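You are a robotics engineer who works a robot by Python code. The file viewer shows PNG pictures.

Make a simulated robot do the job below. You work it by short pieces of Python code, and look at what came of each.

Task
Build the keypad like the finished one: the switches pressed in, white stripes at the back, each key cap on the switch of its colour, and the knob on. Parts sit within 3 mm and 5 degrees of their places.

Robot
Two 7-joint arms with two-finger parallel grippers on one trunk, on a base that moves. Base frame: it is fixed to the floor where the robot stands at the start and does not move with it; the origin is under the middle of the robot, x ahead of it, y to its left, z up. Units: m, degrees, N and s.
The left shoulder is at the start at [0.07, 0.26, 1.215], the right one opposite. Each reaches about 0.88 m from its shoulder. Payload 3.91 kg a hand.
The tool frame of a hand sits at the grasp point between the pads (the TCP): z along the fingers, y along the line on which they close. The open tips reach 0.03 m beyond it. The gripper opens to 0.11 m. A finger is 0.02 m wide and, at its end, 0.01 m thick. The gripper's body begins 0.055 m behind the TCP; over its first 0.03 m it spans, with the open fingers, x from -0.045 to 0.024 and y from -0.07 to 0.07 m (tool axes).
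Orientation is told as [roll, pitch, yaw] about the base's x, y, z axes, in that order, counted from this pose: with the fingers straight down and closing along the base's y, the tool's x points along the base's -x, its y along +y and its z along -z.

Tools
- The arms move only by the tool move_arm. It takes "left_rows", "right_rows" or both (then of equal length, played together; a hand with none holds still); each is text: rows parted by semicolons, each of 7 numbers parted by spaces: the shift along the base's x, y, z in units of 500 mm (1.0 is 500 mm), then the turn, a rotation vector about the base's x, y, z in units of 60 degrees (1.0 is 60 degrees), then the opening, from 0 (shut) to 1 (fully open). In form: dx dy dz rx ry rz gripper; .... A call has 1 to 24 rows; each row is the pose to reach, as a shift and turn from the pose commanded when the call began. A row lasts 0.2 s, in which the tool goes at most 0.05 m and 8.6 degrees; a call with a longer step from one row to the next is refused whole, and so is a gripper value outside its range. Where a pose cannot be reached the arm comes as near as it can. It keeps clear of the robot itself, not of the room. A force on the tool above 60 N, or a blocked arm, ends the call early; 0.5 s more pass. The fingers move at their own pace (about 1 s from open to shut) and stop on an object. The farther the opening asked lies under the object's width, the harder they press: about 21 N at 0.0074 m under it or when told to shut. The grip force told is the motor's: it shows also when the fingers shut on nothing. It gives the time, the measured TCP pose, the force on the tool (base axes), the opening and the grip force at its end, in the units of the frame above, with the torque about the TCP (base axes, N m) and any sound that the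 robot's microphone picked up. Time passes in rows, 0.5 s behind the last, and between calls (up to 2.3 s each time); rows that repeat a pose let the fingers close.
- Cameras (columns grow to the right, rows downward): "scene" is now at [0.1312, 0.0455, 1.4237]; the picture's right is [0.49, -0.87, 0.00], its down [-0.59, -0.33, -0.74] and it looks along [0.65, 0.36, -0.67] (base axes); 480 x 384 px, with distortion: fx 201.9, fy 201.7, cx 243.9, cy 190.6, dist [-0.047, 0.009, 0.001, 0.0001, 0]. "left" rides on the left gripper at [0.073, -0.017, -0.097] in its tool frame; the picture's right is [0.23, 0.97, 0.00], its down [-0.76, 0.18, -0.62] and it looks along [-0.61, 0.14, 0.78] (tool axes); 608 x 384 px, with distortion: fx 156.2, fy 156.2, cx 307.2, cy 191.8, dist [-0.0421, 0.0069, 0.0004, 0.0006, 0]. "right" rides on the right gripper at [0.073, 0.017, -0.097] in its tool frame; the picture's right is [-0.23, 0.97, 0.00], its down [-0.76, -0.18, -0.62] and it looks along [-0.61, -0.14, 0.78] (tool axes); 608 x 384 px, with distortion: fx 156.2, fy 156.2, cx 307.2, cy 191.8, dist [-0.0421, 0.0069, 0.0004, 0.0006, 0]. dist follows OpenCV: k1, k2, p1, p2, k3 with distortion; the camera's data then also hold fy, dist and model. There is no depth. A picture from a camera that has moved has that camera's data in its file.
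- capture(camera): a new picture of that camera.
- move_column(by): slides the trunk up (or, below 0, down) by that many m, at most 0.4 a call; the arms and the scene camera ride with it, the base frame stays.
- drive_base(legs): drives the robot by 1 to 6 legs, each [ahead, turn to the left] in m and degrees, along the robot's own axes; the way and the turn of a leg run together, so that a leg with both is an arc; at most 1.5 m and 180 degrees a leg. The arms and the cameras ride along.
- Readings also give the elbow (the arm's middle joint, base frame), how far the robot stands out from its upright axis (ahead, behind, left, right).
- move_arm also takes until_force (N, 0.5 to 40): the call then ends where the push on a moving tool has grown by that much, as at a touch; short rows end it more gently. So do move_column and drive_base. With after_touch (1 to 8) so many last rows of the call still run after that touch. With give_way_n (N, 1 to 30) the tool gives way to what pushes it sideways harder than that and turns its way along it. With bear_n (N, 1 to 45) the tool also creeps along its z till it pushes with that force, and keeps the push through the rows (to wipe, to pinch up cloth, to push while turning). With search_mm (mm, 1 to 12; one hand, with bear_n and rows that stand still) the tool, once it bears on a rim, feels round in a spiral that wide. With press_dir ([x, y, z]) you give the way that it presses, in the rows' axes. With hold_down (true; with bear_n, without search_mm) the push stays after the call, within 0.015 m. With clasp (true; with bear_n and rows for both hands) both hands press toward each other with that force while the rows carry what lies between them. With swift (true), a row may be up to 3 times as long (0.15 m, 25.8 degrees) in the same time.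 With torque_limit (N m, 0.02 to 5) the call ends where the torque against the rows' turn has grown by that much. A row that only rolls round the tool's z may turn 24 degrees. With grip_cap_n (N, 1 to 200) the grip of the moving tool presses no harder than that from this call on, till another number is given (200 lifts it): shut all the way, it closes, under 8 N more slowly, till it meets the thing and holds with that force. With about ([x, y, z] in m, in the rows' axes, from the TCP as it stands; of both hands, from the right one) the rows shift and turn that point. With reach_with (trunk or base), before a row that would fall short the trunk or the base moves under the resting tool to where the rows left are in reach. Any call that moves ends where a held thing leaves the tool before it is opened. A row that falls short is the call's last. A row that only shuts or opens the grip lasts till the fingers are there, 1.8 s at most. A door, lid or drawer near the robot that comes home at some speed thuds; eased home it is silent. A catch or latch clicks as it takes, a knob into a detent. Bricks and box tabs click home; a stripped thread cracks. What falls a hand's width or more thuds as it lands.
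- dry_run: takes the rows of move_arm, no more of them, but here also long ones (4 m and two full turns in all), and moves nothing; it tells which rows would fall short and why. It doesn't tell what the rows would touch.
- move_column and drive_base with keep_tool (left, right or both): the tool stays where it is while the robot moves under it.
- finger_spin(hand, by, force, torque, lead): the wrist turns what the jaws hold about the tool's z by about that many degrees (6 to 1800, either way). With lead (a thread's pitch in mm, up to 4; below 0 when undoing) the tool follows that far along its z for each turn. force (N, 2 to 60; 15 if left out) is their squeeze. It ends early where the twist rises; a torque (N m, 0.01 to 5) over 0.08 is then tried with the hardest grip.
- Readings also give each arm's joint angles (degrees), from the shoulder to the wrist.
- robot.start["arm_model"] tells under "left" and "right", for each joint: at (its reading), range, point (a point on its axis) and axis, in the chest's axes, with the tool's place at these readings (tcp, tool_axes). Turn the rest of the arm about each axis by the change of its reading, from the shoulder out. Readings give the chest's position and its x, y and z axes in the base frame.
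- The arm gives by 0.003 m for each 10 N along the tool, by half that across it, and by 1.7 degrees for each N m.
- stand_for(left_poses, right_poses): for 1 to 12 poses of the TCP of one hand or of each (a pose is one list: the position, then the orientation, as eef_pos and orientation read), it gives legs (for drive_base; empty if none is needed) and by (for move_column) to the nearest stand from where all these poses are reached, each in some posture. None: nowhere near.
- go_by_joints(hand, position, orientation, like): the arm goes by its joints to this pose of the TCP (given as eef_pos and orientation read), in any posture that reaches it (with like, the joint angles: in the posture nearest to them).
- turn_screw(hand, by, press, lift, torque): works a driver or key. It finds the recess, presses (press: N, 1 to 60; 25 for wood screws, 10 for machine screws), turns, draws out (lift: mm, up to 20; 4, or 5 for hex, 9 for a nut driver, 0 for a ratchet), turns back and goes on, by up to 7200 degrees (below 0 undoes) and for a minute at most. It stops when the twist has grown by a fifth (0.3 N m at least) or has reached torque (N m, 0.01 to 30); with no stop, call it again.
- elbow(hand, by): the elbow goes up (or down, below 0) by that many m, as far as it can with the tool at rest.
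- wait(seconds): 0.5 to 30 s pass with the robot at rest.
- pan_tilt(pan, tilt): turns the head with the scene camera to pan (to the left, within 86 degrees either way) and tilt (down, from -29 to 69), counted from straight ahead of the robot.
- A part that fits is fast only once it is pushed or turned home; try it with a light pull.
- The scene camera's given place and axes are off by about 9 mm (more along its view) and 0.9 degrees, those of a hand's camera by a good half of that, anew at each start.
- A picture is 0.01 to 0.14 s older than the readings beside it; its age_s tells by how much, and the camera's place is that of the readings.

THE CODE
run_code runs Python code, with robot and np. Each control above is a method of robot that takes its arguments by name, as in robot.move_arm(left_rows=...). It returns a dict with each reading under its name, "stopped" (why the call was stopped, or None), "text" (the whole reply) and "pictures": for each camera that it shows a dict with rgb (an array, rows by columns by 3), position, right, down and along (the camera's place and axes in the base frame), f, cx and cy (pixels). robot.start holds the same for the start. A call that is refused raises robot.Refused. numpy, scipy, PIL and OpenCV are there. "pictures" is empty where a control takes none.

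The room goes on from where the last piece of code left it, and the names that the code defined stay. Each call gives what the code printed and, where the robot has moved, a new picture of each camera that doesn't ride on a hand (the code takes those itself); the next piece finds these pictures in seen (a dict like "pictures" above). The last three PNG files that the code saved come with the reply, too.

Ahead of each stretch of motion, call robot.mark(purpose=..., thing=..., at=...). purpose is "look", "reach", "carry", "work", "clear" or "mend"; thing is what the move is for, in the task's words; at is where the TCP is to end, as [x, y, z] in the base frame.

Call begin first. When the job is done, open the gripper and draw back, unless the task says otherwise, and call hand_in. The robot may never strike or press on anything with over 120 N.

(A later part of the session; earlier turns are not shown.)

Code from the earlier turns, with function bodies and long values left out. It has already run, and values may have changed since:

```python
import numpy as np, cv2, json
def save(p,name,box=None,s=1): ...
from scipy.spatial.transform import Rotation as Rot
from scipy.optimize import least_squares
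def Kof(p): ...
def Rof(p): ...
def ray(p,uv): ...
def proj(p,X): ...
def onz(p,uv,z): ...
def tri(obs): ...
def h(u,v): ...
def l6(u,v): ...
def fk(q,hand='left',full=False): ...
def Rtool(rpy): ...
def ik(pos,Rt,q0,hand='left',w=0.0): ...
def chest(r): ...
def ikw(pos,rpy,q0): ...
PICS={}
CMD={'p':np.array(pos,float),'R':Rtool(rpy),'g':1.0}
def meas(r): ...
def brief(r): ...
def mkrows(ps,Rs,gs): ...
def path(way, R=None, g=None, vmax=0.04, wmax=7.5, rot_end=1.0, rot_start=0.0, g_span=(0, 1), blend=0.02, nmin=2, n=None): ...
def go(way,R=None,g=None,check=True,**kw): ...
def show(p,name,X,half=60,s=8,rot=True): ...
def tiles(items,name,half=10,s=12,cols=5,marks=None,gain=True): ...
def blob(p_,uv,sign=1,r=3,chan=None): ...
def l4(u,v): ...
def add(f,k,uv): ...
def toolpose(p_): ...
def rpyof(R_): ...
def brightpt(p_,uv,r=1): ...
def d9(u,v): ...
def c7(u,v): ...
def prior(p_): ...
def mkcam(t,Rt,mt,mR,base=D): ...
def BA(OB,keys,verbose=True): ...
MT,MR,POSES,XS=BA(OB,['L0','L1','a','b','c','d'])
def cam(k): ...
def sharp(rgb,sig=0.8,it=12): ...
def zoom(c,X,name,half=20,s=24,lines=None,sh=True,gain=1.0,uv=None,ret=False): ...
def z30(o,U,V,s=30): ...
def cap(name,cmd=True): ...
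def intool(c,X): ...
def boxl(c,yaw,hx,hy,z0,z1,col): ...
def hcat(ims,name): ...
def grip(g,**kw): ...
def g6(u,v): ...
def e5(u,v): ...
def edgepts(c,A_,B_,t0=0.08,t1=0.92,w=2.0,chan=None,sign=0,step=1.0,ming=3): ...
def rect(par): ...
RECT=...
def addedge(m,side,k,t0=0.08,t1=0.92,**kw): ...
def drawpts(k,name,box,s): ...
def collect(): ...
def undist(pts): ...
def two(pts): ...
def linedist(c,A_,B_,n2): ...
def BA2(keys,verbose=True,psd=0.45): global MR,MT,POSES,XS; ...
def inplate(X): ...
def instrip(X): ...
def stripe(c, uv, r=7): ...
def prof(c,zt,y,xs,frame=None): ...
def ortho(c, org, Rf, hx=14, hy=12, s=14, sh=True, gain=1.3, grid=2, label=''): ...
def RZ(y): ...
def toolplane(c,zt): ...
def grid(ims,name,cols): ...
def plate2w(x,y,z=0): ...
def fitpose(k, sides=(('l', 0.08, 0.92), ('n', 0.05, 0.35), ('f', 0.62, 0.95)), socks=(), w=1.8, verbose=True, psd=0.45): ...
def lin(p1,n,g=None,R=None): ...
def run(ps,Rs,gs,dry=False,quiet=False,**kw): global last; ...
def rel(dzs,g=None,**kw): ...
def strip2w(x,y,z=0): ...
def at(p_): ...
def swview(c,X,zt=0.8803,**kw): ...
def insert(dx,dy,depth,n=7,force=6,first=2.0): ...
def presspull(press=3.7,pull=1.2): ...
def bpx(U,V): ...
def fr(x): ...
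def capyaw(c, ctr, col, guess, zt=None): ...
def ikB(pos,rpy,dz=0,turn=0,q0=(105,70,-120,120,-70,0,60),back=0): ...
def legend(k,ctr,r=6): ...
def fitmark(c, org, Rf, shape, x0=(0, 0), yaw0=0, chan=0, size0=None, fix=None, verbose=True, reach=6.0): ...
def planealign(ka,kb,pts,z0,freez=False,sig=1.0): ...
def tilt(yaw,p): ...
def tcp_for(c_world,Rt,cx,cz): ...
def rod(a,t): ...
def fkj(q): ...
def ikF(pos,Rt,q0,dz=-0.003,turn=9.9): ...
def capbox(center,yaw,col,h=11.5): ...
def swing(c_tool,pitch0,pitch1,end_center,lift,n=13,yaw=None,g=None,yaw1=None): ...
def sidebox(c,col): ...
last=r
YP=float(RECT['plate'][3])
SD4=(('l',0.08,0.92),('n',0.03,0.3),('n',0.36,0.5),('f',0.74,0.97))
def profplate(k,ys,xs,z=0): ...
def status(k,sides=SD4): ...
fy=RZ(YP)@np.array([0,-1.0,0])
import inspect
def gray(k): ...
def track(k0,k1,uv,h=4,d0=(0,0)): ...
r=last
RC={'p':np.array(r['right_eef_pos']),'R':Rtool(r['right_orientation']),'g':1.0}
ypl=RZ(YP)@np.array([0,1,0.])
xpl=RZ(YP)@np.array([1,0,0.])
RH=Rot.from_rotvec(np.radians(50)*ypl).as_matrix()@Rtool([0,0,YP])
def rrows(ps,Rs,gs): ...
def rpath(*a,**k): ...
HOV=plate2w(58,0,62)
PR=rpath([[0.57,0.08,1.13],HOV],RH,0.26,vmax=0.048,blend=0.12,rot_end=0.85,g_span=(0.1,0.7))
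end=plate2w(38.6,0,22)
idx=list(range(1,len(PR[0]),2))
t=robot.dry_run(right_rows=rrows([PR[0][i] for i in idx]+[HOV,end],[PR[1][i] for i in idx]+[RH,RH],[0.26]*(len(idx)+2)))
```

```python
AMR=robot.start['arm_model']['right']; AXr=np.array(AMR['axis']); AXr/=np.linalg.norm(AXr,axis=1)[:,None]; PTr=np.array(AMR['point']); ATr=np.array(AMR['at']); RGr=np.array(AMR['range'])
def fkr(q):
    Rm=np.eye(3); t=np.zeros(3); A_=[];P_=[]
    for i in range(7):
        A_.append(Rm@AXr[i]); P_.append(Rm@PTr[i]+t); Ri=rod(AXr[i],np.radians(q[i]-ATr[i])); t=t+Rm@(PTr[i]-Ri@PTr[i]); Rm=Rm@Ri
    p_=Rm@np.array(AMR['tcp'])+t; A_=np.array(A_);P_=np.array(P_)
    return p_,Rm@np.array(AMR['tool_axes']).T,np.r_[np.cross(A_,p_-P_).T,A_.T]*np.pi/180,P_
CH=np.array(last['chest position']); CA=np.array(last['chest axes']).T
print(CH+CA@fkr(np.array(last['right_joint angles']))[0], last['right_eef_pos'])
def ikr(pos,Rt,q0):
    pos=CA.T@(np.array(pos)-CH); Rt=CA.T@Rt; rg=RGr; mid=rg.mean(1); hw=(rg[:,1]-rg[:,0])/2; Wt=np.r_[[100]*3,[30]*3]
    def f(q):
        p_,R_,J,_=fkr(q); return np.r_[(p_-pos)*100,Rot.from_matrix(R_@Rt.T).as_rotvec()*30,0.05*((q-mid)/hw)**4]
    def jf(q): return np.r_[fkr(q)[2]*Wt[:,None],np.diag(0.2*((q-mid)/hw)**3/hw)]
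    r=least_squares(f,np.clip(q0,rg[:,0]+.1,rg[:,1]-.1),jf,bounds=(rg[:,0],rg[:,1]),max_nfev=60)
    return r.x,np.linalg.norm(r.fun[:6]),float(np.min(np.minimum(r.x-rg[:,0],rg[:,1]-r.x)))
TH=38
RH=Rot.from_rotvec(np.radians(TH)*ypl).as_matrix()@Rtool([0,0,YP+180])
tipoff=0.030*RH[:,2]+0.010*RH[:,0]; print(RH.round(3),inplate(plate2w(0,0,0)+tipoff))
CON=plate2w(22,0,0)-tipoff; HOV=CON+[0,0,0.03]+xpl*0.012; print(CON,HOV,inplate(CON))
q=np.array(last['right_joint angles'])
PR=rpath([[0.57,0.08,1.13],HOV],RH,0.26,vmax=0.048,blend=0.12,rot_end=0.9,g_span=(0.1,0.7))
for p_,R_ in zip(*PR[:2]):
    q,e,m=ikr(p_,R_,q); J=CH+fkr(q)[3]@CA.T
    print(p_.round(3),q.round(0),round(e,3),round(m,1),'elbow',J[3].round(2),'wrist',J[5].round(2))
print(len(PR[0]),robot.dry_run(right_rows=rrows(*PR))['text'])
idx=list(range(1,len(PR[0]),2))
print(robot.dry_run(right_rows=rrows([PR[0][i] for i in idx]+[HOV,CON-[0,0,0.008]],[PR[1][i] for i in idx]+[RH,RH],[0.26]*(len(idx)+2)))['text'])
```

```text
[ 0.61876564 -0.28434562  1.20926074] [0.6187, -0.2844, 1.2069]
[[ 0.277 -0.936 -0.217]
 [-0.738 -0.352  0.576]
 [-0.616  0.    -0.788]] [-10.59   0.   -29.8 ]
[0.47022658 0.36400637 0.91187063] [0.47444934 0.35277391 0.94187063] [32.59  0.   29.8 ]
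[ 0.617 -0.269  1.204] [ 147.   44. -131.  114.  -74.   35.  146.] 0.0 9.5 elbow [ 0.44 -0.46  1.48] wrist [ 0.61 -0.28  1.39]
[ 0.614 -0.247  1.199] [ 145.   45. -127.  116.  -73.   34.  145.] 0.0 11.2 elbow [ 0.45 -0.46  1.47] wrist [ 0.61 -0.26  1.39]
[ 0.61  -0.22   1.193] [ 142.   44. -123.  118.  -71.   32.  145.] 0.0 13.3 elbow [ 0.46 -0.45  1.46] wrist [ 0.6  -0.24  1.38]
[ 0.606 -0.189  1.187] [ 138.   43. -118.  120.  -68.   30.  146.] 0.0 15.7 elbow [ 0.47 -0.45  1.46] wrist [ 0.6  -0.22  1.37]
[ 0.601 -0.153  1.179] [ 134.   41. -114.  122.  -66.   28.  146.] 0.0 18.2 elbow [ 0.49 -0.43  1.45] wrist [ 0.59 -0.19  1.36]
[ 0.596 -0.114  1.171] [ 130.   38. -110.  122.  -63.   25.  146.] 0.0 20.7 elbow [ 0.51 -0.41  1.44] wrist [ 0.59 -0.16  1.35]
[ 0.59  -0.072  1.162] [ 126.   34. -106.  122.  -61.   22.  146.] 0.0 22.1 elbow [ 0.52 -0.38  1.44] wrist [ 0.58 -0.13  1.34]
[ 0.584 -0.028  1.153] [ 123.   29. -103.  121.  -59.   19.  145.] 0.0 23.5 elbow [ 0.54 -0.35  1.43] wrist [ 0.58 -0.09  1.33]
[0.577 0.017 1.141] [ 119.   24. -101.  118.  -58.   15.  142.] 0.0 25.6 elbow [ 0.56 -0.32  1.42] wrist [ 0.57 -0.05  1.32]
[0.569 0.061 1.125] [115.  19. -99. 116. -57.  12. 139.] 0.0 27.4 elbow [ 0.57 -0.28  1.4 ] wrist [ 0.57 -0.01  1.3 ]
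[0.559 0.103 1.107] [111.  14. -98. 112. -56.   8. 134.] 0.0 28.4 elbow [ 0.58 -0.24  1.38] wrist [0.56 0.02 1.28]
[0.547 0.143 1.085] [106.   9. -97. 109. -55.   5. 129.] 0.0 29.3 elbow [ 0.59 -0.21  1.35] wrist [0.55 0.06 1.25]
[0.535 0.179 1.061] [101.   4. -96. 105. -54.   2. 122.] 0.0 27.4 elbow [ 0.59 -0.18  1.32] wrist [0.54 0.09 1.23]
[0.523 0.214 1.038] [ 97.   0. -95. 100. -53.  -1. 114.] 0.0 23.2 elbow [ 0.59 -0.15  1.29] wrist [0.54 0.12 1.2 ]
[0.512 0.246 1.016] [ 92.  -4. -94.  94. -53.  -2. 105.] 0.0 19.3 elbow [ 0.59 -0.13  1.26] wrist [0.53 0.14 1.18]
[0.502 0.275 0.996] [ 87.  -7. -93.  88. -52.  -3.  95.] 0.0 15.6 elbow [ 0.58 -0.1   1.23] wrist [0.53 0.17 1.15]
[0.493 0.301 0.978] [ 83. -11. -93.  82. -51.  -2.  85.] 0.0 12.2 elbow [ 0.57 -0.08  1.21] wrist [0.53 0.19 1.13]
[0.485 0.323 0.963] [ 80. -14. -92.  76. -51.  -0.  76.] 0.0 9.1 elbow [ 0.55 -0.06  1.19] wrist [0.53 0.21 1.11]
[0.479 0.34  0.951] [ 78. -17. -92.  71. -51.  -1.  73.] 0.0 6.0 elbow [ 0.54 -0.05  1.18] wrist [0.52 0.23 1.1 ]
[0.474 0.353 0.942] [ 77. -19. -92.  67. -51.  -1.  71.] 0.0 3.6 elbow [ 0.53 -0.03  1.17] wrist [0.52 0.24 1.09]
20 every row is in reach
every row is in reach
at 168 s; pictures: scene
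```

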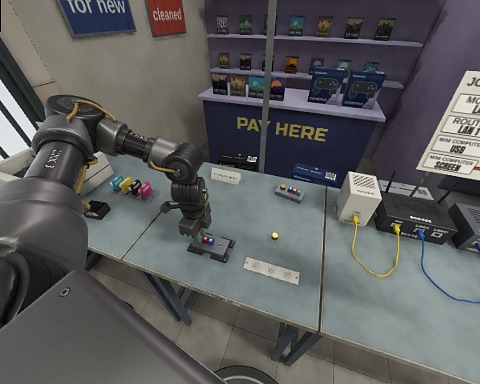

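```python
def rrun(ps,Rs,gs,**kw):
    global last
    r=robot.move_arm(right_rows=rrows(ps,Rs,gs),**kw); last=r
    if r['stopped'] or 'bear_n' in kw: RC.update(p=np.array(r['right_eef_pos']),R=Rs[-1],g=gs[-1])
    else: RC.update(p=np.array(ps[-1]),R=Rs[-1],g=gs[-1])
    brief(r); print({k:r[k] for k in r if k.startswith('right_')},r['chest position']); return r
robot.mark(purpose='mend',thing='keypad',at=CON.round(4).tolist())
r=rrun(*PR)
pr=robot.capture(camera='right')['pictures']['right']; PR0=pr
c=cap('m10',cmd=False); c=fitpose('m10',sides=SD4)
print(inplate(r['right_eef_pos']),inplate(RC['p']))
a=zoom(pr,None,None,half=90,s=4,ret=True,gain=1.2,uv=(306,170),lines=[(np.array([plate2w(*x,0) for x in [(-57.6,-29.1),(57.6,-29.1),(57.6,29.1),(-57.6,29.1),(-57.6,-29.1)]]),'red')])
b=zoom(c,None,None,half=60,s=6,ret=True,gain=1.3,uv=(306,190))
hcat([a,b],'cmp.png')
save(r['pictures']['scene'] if r['pictures'].get('scene') else robot.capture(camera='scene')['pictures']['scene'],'s0.png',box=(130,130,370,330),s=4.5)
```

```text
{'clock': 172.3, 'stopped': None, 'left_eef_pos': [0.4454, 0.4309, 0.9177], 'left_orientation': [-0.2, 0.0, -69.1], 'left_ft_force': [0.6, 0.3, 3.5], 'left_wrist_torque': [0.05, 0.02, 0.02], 'left_grip_width': 0.0172, 'left_grip_force': 21.5, 'left_joint angles': [102.4, 54.7, -124.4, 124.0, -65.9, -7.0, 76.6]}
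  >> right joints allow a turn about the tool's z of: [110.0, -270.0]
{'right_eef_pos': [0.4737, 0.3532, 0.9438], 'right_orientation': [-0.4, -38.1, 110.9], 'right_ft_force': [-0.3, -0.8, -0.4], 'right_wrist_torque': [-0.01, 0.01, 0.01], 'right_grip_width': 0.0286, 'right_grip_force': 0.1, 'right_joint angles': [92.1, -22.2, -116.4, 72.5, -25.7, 10.3, 92.5], 'right_elbow': [0.5304, -0.0209, 1.2478]} [0.1115, -0.0003, 1.2489]
m10 cam-tcp [0.4452 0.4289 0.9168] read [0.4454 0.4309 0.9177] cmd [0.4467 0.4294 0.917 ] rpy [-1.700e-01  2.000e-02 -6.915e+01]
m10 shift [ 0.57 -0.78  0.09 -0.   -0.    0.01] res px [ 0.04  0.04  0.03 -0.14  0.1   0.1   0.04  0.02] tcp in plate [-36.91   0.09  35.28] cmd in plate None rpy [-1.700e-01  1.000e-02 -6.914e+01]
[43.93 -0.55 61.73] [44.59  0.   59.8 ]
at 172 s; pictures: scene, cmp.png, s0.png
```

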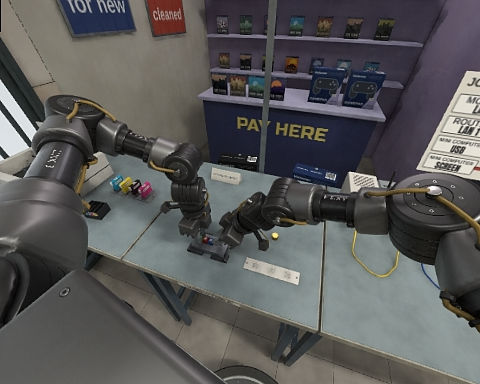

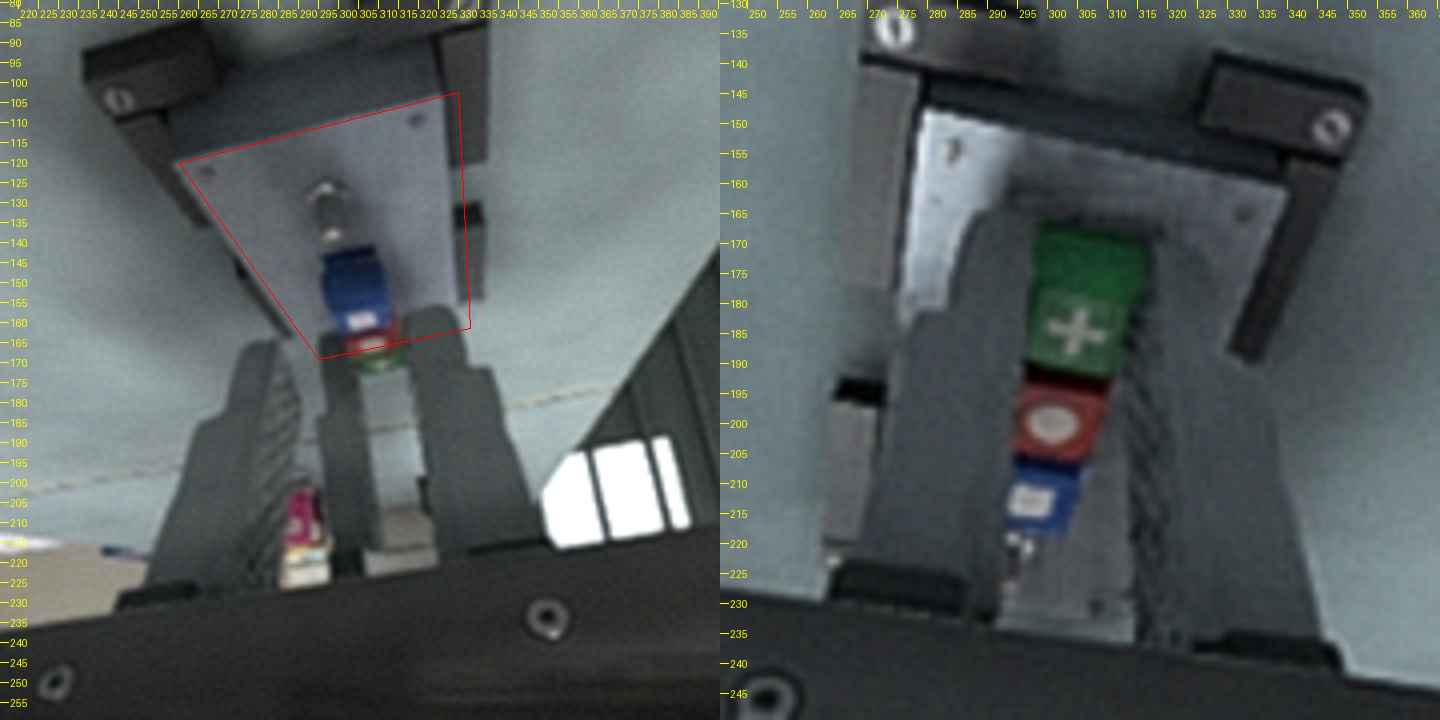

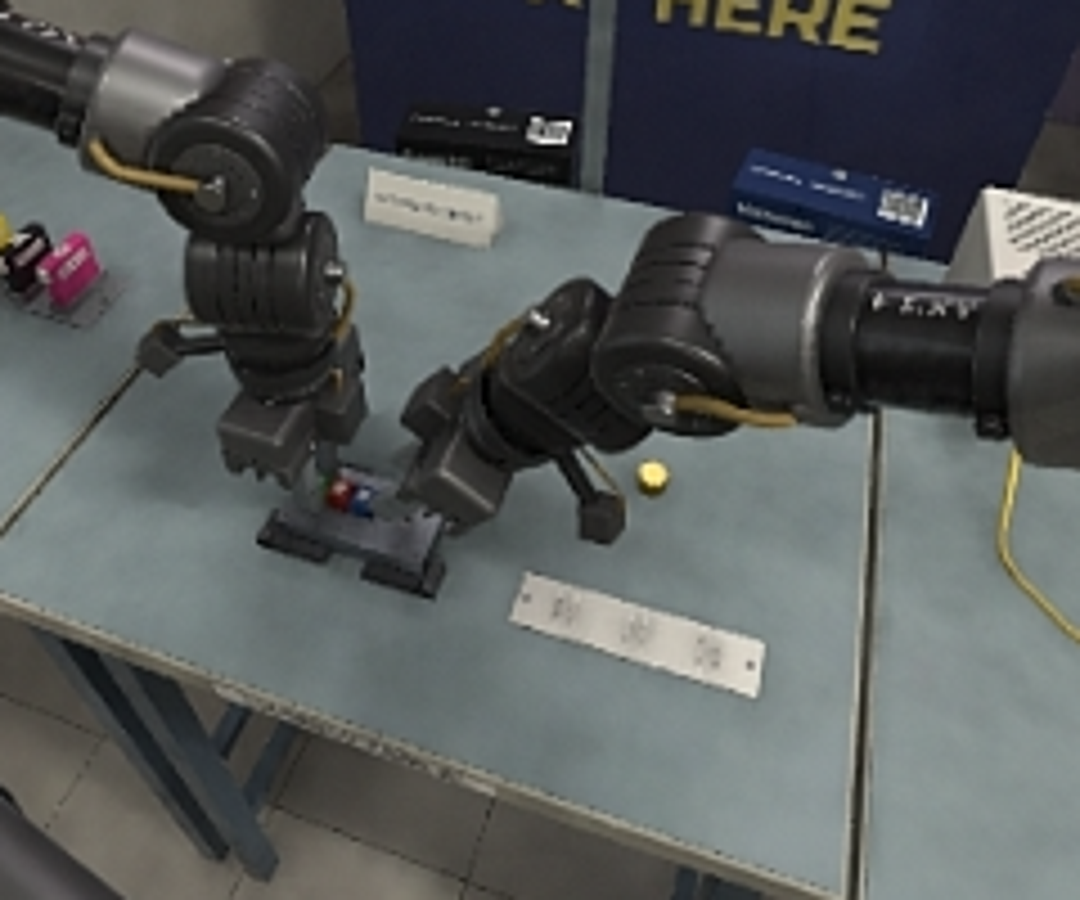

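```python
tp=np.array(last['right_eef_pos']); Rr=Rtool(last['right_orientation'])
def fing(tp,Rr,w):
    L=[]
    for sg in (1,-1):
        L.append((np.array([tp+Rr@(np.array(x)*1e-3) for x in [(10,sg*w/2,0),(10,sg*w/2,30),(10,sg*(w/2+10),30),(10,sg*(w/2+10),10)]]),'cyan'))
    return L
pl=[(np.array([plate2w(*x,0) for x in [(-57.6,-29.1),(57.6,-29.1),(57.6,29.1),(-57.6,29.1),(-57.6,-29.1)]]),'red'),(np.array([plate2w(35,0,0),plate2w(35,0,13)]),'red'),(np.array([plate2w(2+x,y,18.3) for x,y in [(-3.6,-3.6),(3.6,-3.6),(3.6,3.6),(-3.6,3.6),(-3.6,-3.6)]]),'red')]
zoom(PR0,None,'z.png',half=50,s=10,gain=1.4,uv=(296,145),lines=pl+fing(tp,Rr,28.6))
```

```text
z.png origin 246 95 scale 10
at 172 s; pictures: z.png
```

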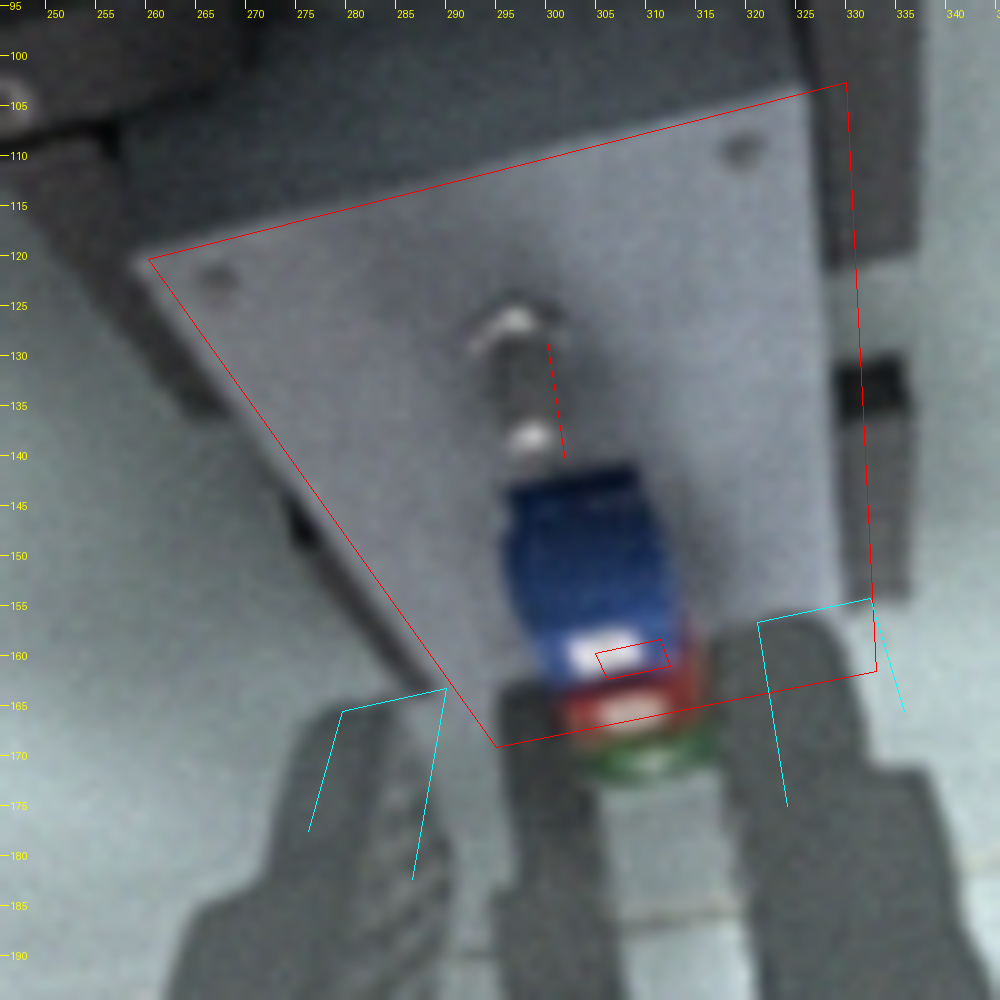

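```python
PR=rpath([CON+[0,0,0.005]],RH,0.26,vmax=0.015)
r=rrun(*PR)
r=rrun([RC['p']]*8,[RH]*8,[0.26]*8,bear_n=28,press_dir=[0,0,-1],hold_down=True)
print(inplate(r['right_eef_pos']))
PR1=robot.capture(camera='right')['pictures']['right']
c=status('m11')
a=zoom(PR1,None,None,half=60,s=6,ret=True,gain=1.4,uv=(300,170))
b=zoom(c,None,None,half=60,s=6,ret=True,gain=1.4,uv=(306,190))
hcat([a,b],'cmp.png')
```

```text
{'clock': 173.1, 'stopped': None, 'left_eef_pos': [0.4454, 0.4309, 0.9177], 'left_orientation': [-0.2, 0.0, -69.1], 'left_ft_force': [0.7, -0.8, 4.7], 'left_wrist_torque': [0.0, 0.03, 0.03], 'left_grip_width': 0.0172, 'left_grip_force': 21.2, 'left_joint angles': [102.6, 54.7, -124.4, 124.1, -66.0, -6.9, 76.7]}
  >> right joints allow a turn about the tool's z of: [110.0, -260.0]
{'right_eef_pos': [0.4715, 0.3631, 0.9191], 'right_orientation': [-0.4, -38.1, 110.9], 'right_ft_force': [0.0, 0.3, 0.1], 'right_wrist_torque': [0.03, -0.01, -0.03], 'right_grip_width': 0.0286, 'right_grip_force': 0.0, 'right_joint angles': [87.0, -23.7, -115.2, 67.6, -28.3, 9.5, 87.8], 'right_elbow': [0.5239, -0.0114, 1.2168]} [0.1116, -0.0002, 1.248]
{'clock': 174.9, 'stopped': None, 'left_eef_pos': [0.4457, 0.4282, 0.9176], 'left_orientation': [0.0, 0.3, -69.1], 'left_ft_force': [1.6, 2.0, 0.6], 'left_wrist_torque': [0.07, -0.06, 0.01], 'left_grip_width': 0.0172, 'left_grip_force': 21.4, 'left_joint angles': [102.5, 54.8, -124.4, 124.0, -66.0, -7.2, 76.6]}
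  >> right joints allow a turn about the tool's z of: [110.0, -250.0]
{'right_eef_pos': [0.471, 0.3622, 0.9107], 'right_orientation': [-0.3, -39.3, 110.7], 'right_ft_force': [-0.6, -1.8, 29.4], 'right_mean force': [-0.05, -0.75, 19.65], 'right_still pressing with': 28, 'right_wrist_torque': [0.17, 0.28, 0.04], 'right_grip_width': 0.0286, 'right_grip_force': 0.1, 'right_joint angles': [85.3, -23.3, -115.6, 66.7, -27.1, 9.4, 86.5], 'right_elbow': [0.5244, -0.0127, 1.2072]} [0.1099, -0.0012, 1.2471]
[34.55  0.09 28.63]
m11 cam-tcp [0.4447 0.4293 0.9165] read [0.4457 0.4282 0.9176] cmd [0.4467 0.4294 0.917 ] rpy [  0.     0.24 -69.16]
m11 shift [ 0.3  -0.37  0.05 -0.   -0.    0.02] res px [ 0.03  0.02 -0.12 -0.06  0.09  0.19  0.03  0.01] tcp in plate [-36.36  -0.51  35.01] cmd in plate None rpy [  0.     0.24 -69.14]
green [ 0.67 -0.76  0.03  4.63  0.74] red [0.34 0.13 0.   4.15 0.78] green in tool [ 0.88 -0.28 -0.22  4.6   0.74] [('left_mean force', [0.96, 1.93, 2.13])]
at 175 s; pictures: scene, cmp.png
```

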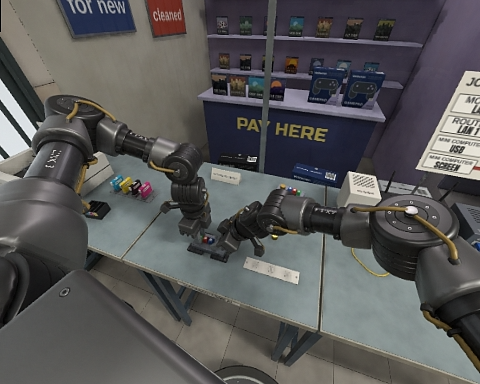

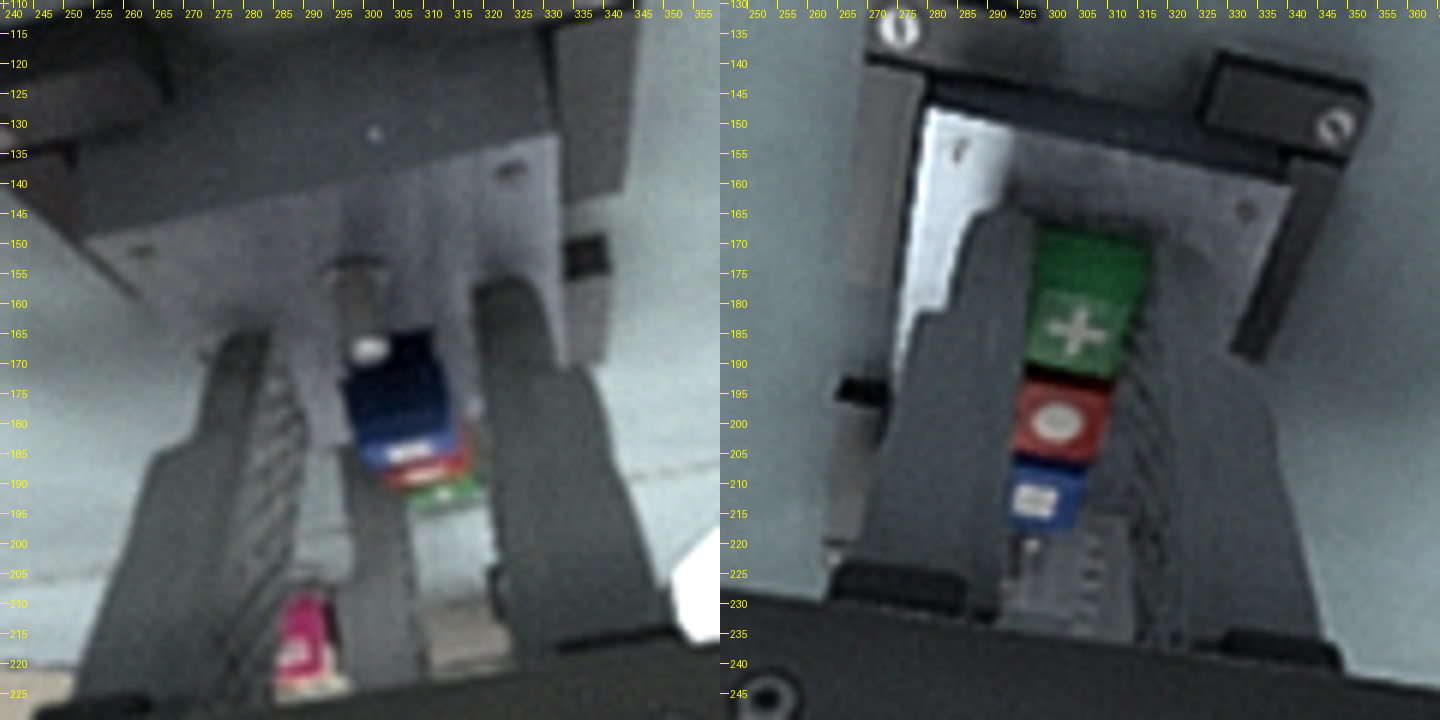

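```python
robot.mark(purpose='mend',thing='green key cap',at=[0.4445,0.4293,0.922])
pN=CMD['p'].copy()-xpl*1.2e-3; pA=CMD['p'].copy(); RA=CMD['R'].copy(); n=6
pT=pN+fy*8.5e-3
ps=[pA+(pT-pA)*(i+1)/n for i in range(n)]; Rs=[RZ(6.8*min(1,(i+1)/4))@RA for i in range(n)]
r=run(ps+[ps[-1]]*2,Rs+[Rs[-1]]*2,[0]*(n+2))
print(r['left_mean force'],r['left_wrist_torque'],{k:r[k] for k in r if k.startswith('right_')})
c=status('m12')
PR2=robot.capture(camera='right')['pictures']['right']
a=zoom(PR2,None,None,half=60,s=6,ret=True,gain=1.4,uv=(300,170))
b=zoom(c,None,None,half=60,s=6,ret=True,gain=1.4,uv=(306,190))
hcat([a,b],'cmp.png')
```

```text
{'clock': 176.6, 'stopped': None, 'left_eef_pos': [0.4429, 0.4288, 0.9201], 'left_orientation': [1.6, 0.0, -62.7], 'left_ft_force': [13.7, 6.1, 1.5], 'left_wrist_torque': [0.26, -0.52, -0.08], 'left_grip_width': 0.0172, 'left_grip_force': 20.7, 'left_joint angles': [101.9, 55.5, -124.1, 125.6, -65.9, -9.7, 83.7]}
  >> left joints allow a turn about the tool's z of: [250.0, -80.0]
[14.12, 6.88, 1.53] [0.26, -0.52, -0.08] {'right_eef_pos': [0.471, 0.3623, 0.9107], 'right_orientation': [-0.2, -39.3, 110.7], 'right_ft_force': [-1.6, -2.0, 27.9], 'right_mean force': [-1.57, -3.3, 28.21], 'right_still pressing with': 28, 'right_wrist_torque': [0.21, 0.22, 0.04], 'right_grip_width': 0.0286, 'right_grip_force': 0.1, 'right_joint angles': [83.0, -22.8, -112.2, 65.9, -30.8, 8.1, 82.8], 'right_elbow': [0.5218, -0.0142, 1.198]}
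m12 cam-tcp [0.4442 0.4286 0.9195] read [0.4429 0.4288 0.9201] cmd [0.4383 0.4276 0.917 ] rpy [ 1.530e+00 -4.000e-02 -6.273e+01]
m12 shift [-0.04 -0.48 -0.66 -0.01  0.   -0.02] res px [ 0.15 -0.09  0.21  0.17 -0.19 -0.03  0.17  0.06] tcp in plate [-36.92  -2.43  37.05] cmd in plate None rpy [ 1.520e+00 -4.000e-02 -6.276e+01]
green [ 1.49 -1.74  6.14  4.76  0.8 ] red [0.64 0.26 0.   4.22 0.81] green in tool [ 0.79 -0.39  0.1   4.66  0.81] [('left_mean force', [14.12, 6.88, 1.53])]
at 177 s; pictures: scene, cmp.png
```

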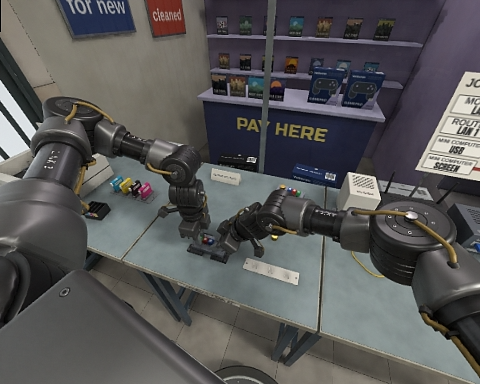

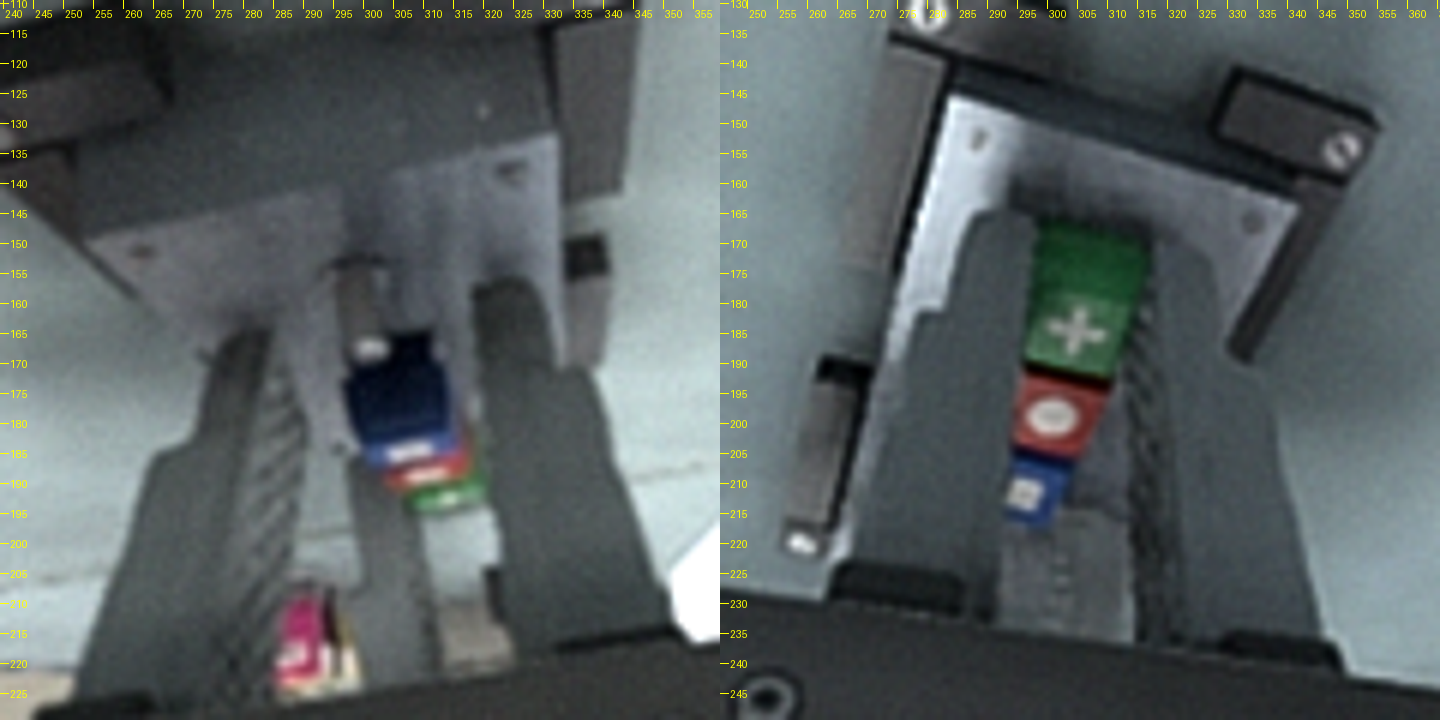

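```python
r=rel([1.0,2.0,2.0,2.0]); print(r['left_mean force'],r['left_wrist_torque'])
c=status('m13')
PR3=robot.capture(camera='right')['pictures']['right']
a=zoom(PR3,None,None,half=60,s=6,ret=True,gain=1.4,uv=(300,170))
b=zoom(c,None,None,half=60,s=6,ret=True,gain=1.4,uv=(306,190))
hcat([a,b],'cmp.png')
```

```text
{'clock': 177.5, 'stopped': None, 'left_eef_pos': [0.4431, 0.4281, 0.9187], 'left_orientation': [1.7, 0.0, -62.7], 'left_ft_force': [15.7, 7.1, 0.5], 'left_wrist_torque': [0.25, -0.53, -0.12], 'left_grip_width': 0.0173, 'left_grip_force': 20.9, 'left_joint angles': [101.9, 55.5, -124.0, 125.9, -66.1, -9.8, 84.0]}
  >> left joints allow a turn about the tool's z of: [250.0, -80.0]
[15.11, 7.28, 0.14] [0.25, -0.53, -0.12]
m13 cam-tcp [0.4421 0.4274 0.9189] read [0.4431 0.4281 0.9187] cmd [0.4383 0.4276 0.919 ] rpy [ 1.650e+00 -1.000e-02 -6.275e+01]
m13 shift [ 0.76  0.05  0.31  0.   -0.01 -0.02] res px [ 0.1  -0.07  0.08  0.05 -0.24  0.06  0.02 -0.09] tcp in plate [-36.59  -2.69  37.06] cmd in plate None rpy [ 1.660e+00 -2.000e-02 -6.277e+01]
green [ 1.74 -2.06  5.5   4.78  0.77] red [0.45 0.18 0.   4.25 0.82] green in tool [ 0.71 -0.48 -0.44  4.7   0.78] [('left_mean force', [15.11, 7.28, 0.14])]
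at 178 s; pictures: scene, cmp.png
```

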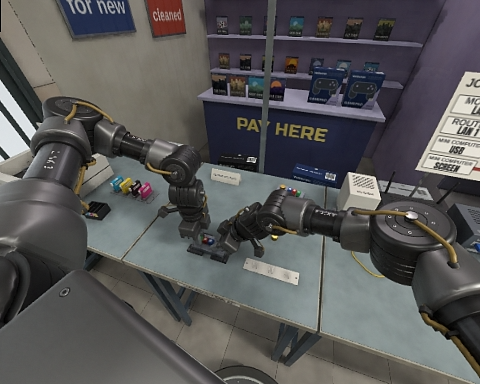

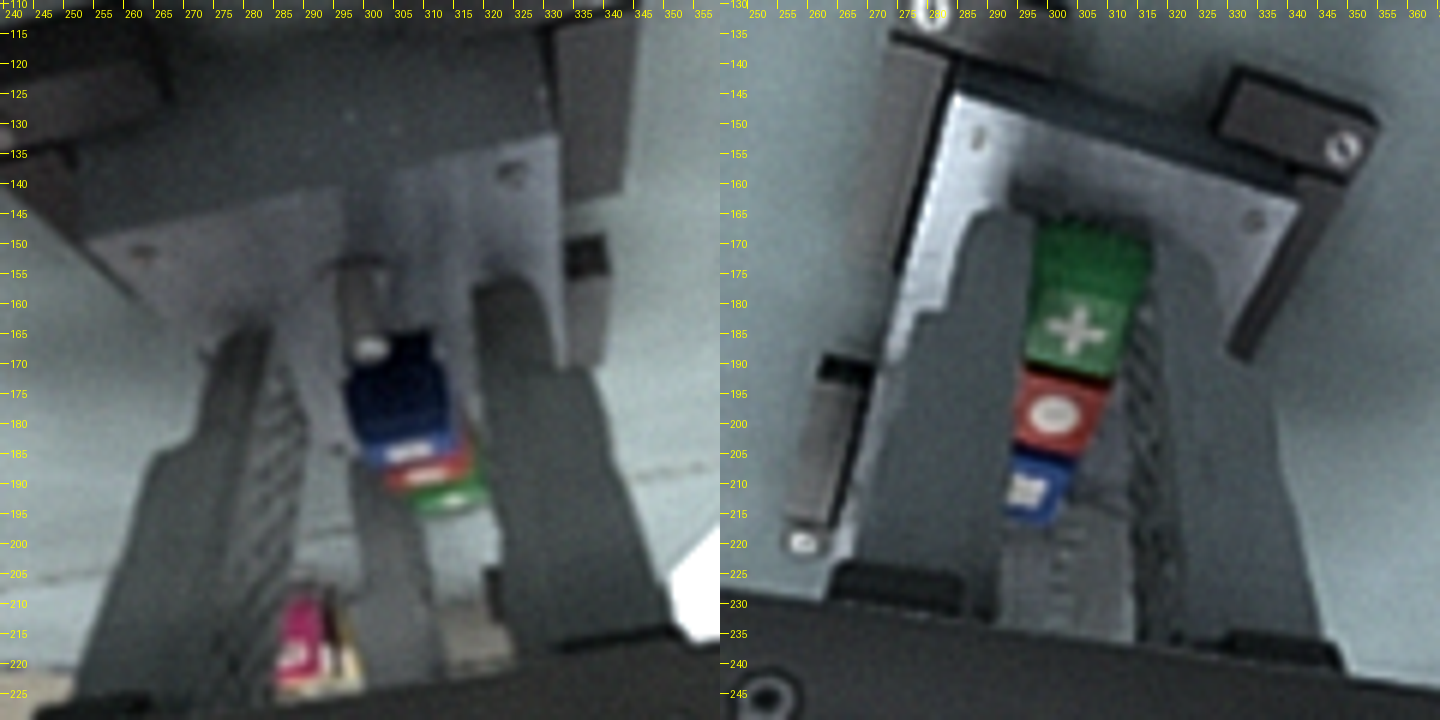

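```python
import io,contextlib
for i in range(4):
    r=rel([0.75,1.5,1.5],quiet=True)
    extra=[ln for ln in r['text'].split('\n') if not ln.startswith(('clock','left','right','trunk travel','robot x','stands out','chest','head pan'))]
    k='m%d'%(14+i)
    with contextlib.redirect_stdout(io.StringIO()):
        cap(k,cmd=False); c=fitpose(k,sides=SD4)
    t=inplate(POSES[k][0]); a=fitmark(c,*toolplane(c,16.5),'cr',(1,0),verbose=False)
    print(k,'cmd z',CMD['p'][2].round(4),'tcp',t,'F',r['left_mean force'],r['left_wrist_torque'],r['left_grip_width'],'cap in tool',a.round(2),extra,r['right_mean force'])
    if extra or t[2]>38.4 or r['left_mean force'][2]<-13: break
PR3=robot.capture(camera='right')['pictures']['right']
a=zoom(PR3,None,None,half=60,s=6,ret=True,gain=1.4,uv=(300,170))
b=zoom(c,None,None,half=60,s=6,ret=True,gain=1.4,uv=(306,190))
hcat([a,b],'cmp.png')
```

```text
Traceback (most recent call last):
  File "code130", line 9, in <module>
    print(k,'cmd z',CMD['p'][2].round(4),'tcp',t,'F',r['left_mean force'],r['left_wrist_torque'],r['left_grip_width'],'cap in tool',a.round(2),extra,r['right_mean force'])
                                                     ~^^^^^^^^^^^^^^^^^^^
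KeyError: 'left_mean force'
at 178 s; pictures: scene
```

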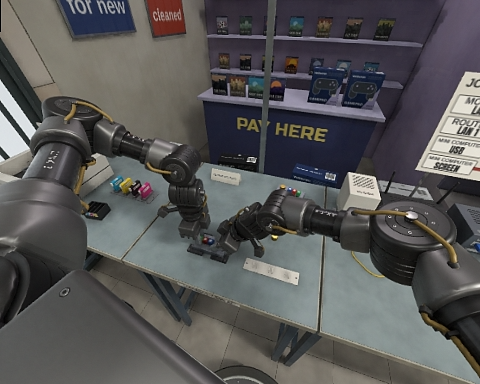

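```python
print(last['text']); print(t,a.round(2),extra,CMD['p'])
PR3=robot.capture(camera='right')['pictures']['right']
a=zoom(PR3,None,None,half=60,s=6,ret=True,gain=1.4,uv=(300,170))
b=zoom(c,None,None,half=60,s=6,ret=True,gain=1.4,uv=(306,190))
hcat([a,b],'cmp.png')
```

```text
clock: 178.3
left_eef_pos: [0.4423, 0.4277, 0.9202]
left_orientation: [1.5, 0.0, -62.7]
left_ft_force: [15.0, 5.9, -3.1]
left_wrist_torque: [0.25, -0.5, -0.08]
left_grip_width: 0.0173
left_grip_force: 21.2
left_joint angles: [102.1, 55.6, -123.9, 125.9, -66.2, -9.5, 83.9]
left_elbow: [0.3174, 0.601, 1.2825]
right_eef_pos: [0.471, 0.3622, 0.9107]
right_orientation: [-0.1, -39.2, 110.9]
right_ft_force: [-1.4, -3.5, 27.9]
right_still pressing with: 28
right_wrist_torque: [0.18, 0.23, 0.07]
right_grip_width: 0.0286
right_grip_force: 0.1
right_joint angles: [83.1, -22.8, -112.1, 65.9, -30.8, 8.1, 82.8]
right_elbow: [0.5218, -0.0142, 1.198]
left joints allow a turn about the tool's z of: [250.0, -80.0]
trunk travel left (down, up): [-0.758, 0.182]
robot x, y, heading: [0.1137, 0.0045, 9.8]
stands out: [0.487, 0.284, 0.634, 0.336]
chest position: [0.1124, -0.0015, 1.2518]
chest axes: [[0.9853, 0.171, 0.0], [-0.171, 0.9853, 0.0011], [0.0002, -0.0011, 1.0]]
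head pan, tilt: [29.3, 42.3]
[-36.87  -2.77  38.37] [ 0.64 -0.69 -1.08  4.72  0.8 ] [] [0.43828903 0.42757206 0.9205    ]
at 178 s; pictures: cmp.png
```

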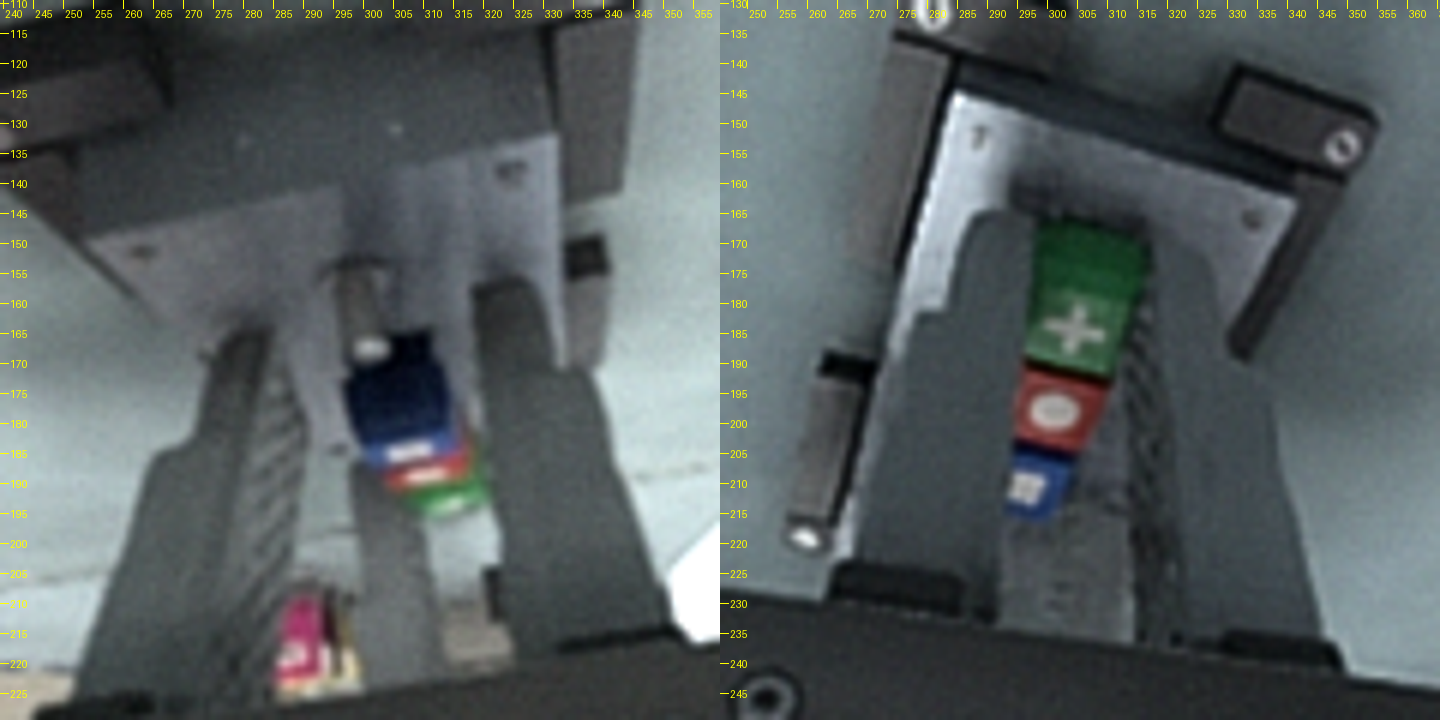

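```python
RH90=Rot.from_rotvec(np.radians(90)*ypl).as_matrix()@Rtool([0,0,YP+180])
RL=Rtool([0,0,YP])
RC['p']=np.array(last['right_eef_pos'])
for S_ in [(120,20,118),(150,0,118),(170,-20,125),(120,-40,125)]:
    S=plate2w(*S_); GR=S+xpl*0.022+[0,0,-0.0108]; PRE=GR+xpl*0.030
    q=np.array(last['right_joint angles'])
    PRp=rpath([RC['p']+[0,0,0.035]+xpl*0.02,PRE],RH90,0.26,vmax=0.035,blend=0.03,rot_start=0.15)
    for p_,R_ in list(zip(*PRp[:2]))+[(GR,RH90)]: q,e,m=ikr(p_,R_,q)
    J=CH+fkr(q)[3]@CA.T
    print(S_,S.round(3),q.round(0),round(e,3),round(m,1),'elbow',J[3].round(2),'wrist',J[4].round(2),J[5].round(2))
    print(len(PRp[0]),robot.dry_run(right_rows=rrows(PRp[0]+[GR],PRp[1]+[RH90],PRp[2]+[0.26]))['text'])
```

```text
(120, 20, 118) [0.52  0.289 1.   ] [ 53.   7. -77.  81. -20.  24.  49.] 0.0 29.9 elbow [ 0.53 -0.21  1.03] wrist [0.6  0.02 1.01] [0.59 0.09 0.99]
9 every row is in reach
(150, 0, 118) [0.512 0.254 1.   ] [ 50.  12. -73.  88. -24.  22.  47.] 0.0 34.9 elbow [ 0.52 -0.24  1.01] wrist [ 0.59 -0.02  1.01] [0.59 0.06 0.99]
9 every row is in reach
(170, -20, 125) [0.5   0.228 1.007] [ 47.  16. -70.  95. -27.  19.  47.] 0.0 38.5 elbow [ 0.51 -0.27  1.  ] wrist [ 0.58 -0.05  1.01] [0.57 0.03 1.  ]
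9 every row is in reach
(120, -40, 125) [0.464 0.268 1.007] [ 47.  11. -75.  95. -22.  14.  47.] 0.0 33.6 elbow [ 0.51 -0.24  1.  ] wrist [ 0.55 -0.01  1.01] [0.54 0.07 1.  ]
9 every row is in reach
at 178 s; pictures: scene
```

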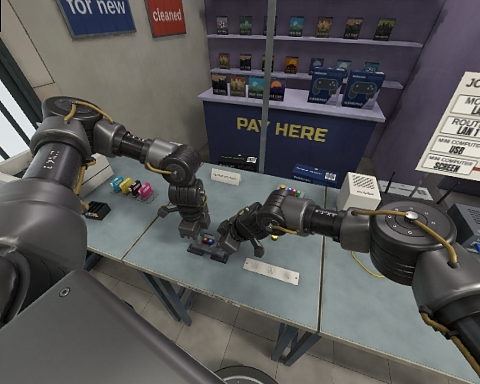

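```python
robot.mark(purpose='mend',thing='green switch',at=plate2w(119,20,153.3).round(4).tolist())
pA=CMD['p'].copy(); RA=CMD['R'].copy(); n=4
pT=np.array([pN[0],pN[1],0.9195])-fy*0.5e-3
rv=Rot.from_matrix(RL@RA.T).as_rotvec()
ps=[pA+(pT-pA)*(i+1)/n for i in range(n)]; Rs=[Rot.from_rotvec(rv*(i+1)/n).as_matrix()@RA for i in range(n)]
for dz in (0.002,0.007,0.018,0.030): ps.append(pT+[0,0,dz]); Rs.append(RL)
r=run(ps,Rs,[0]*len(ps))
c=cap('m15'); 
print(fitmark(c,*toolplane(c,16.5),'cr',(1,0),verbose=False).round(2))
PR4=robot.capture(camera='right')['pictures']['right']
a=zoom(PR4,None,None,half=40,s=9,ret=True,gain=1.4,uv=(310,195))
b=zoom(c,None,None,half=60,s=6,ret=True,gain=1.4,uv=(306,170))
hcat([a,b],'cmp.png')
```

```text
{'clock': 181.0, 'stopped': None, 'left_eef_pos': [0.4461, 0.4309, 0.9495], 'left_orientation': [0.0, 0.2, -69.2], 'left_ft_force': [-0.5, 0.0, -0.9], 'left_wrist_torque': [0.0, -0.02, 0.01], 'left_grip_width': 0.0172, 'left_grip_force': 20.9, 'left_joint angles': [105.8, 56.0, -122.2, 125.8, -69.6, -3.8, 77.6]}
  >> left joints allow a turn about the tool's z of: [250.0, -90.0]
m15 cam-tcp [0.4455 0.4298 0.9495] read [0.4461 0.4309 0.9495] cmd [0.4467 0.4307 0.9495] rpy [  0.1    0.19 -69.25]
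[ 0.62 -0.72 -1.29  4.65  0.76]
at 181 s; pictures: scene, cmp.png
```

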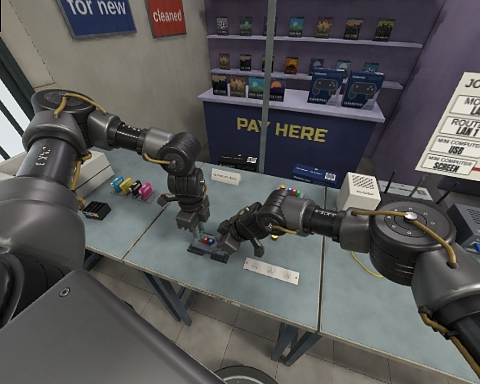

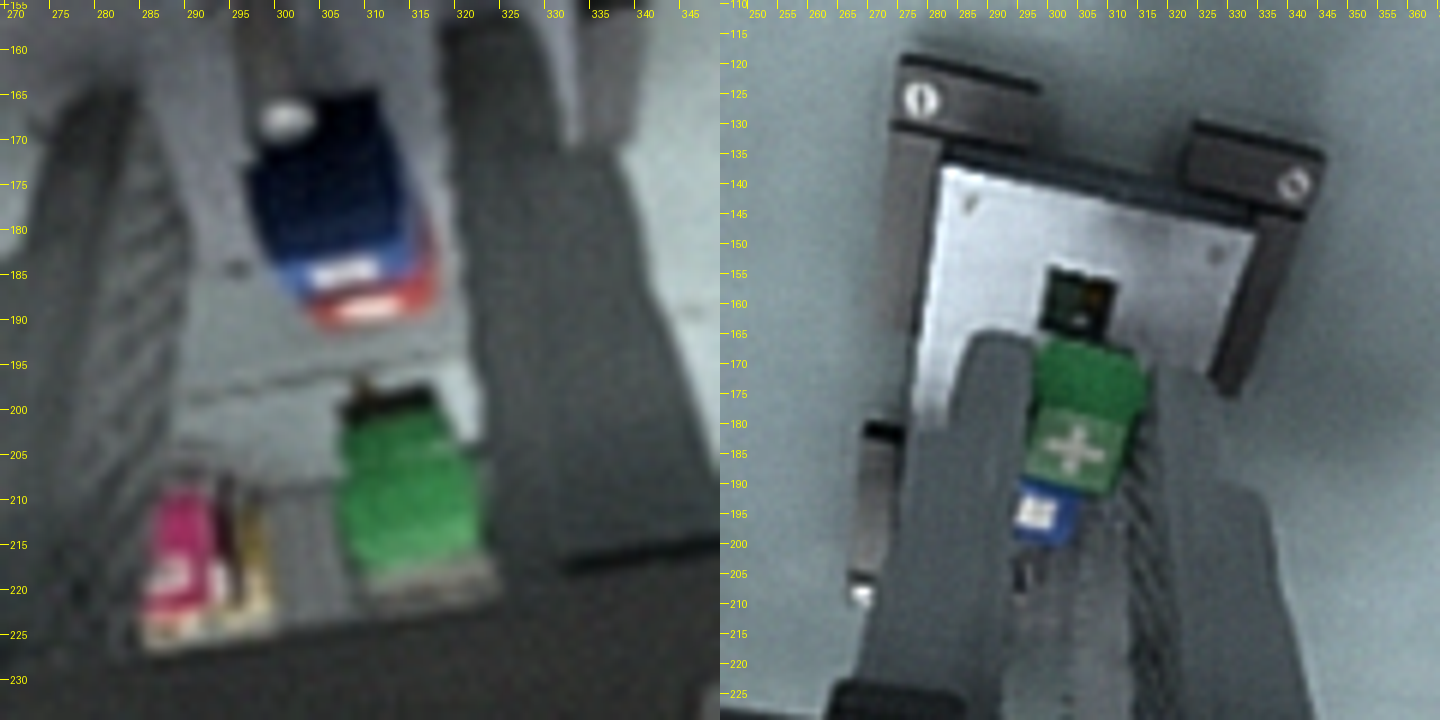

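```python
ims=[PR4]+[robot.capture(camera='right')['pictures']['right'] for i in range(5)]
avg=dict(PR4); avg['rgb']=np.mean([p['rgb'].astype(float) for p in ims],0).round().astype(np.uint8)
tL=np.array(toolpose(PICS['m15'])[0])
org=tL+[0,0,-0.0353]+xpl*0.0095   # front face of the stack toward the right camera, at plate level
Rf=np.stack([-ypl*-1,[0,0,1.],xpl],1)
o=ortho(avg,org,Rf,hx=22,hy=22,s=20,gain=1.4,grid=2); o.save('z.png')
```

```text
at 181 s; pictures: z.png
```

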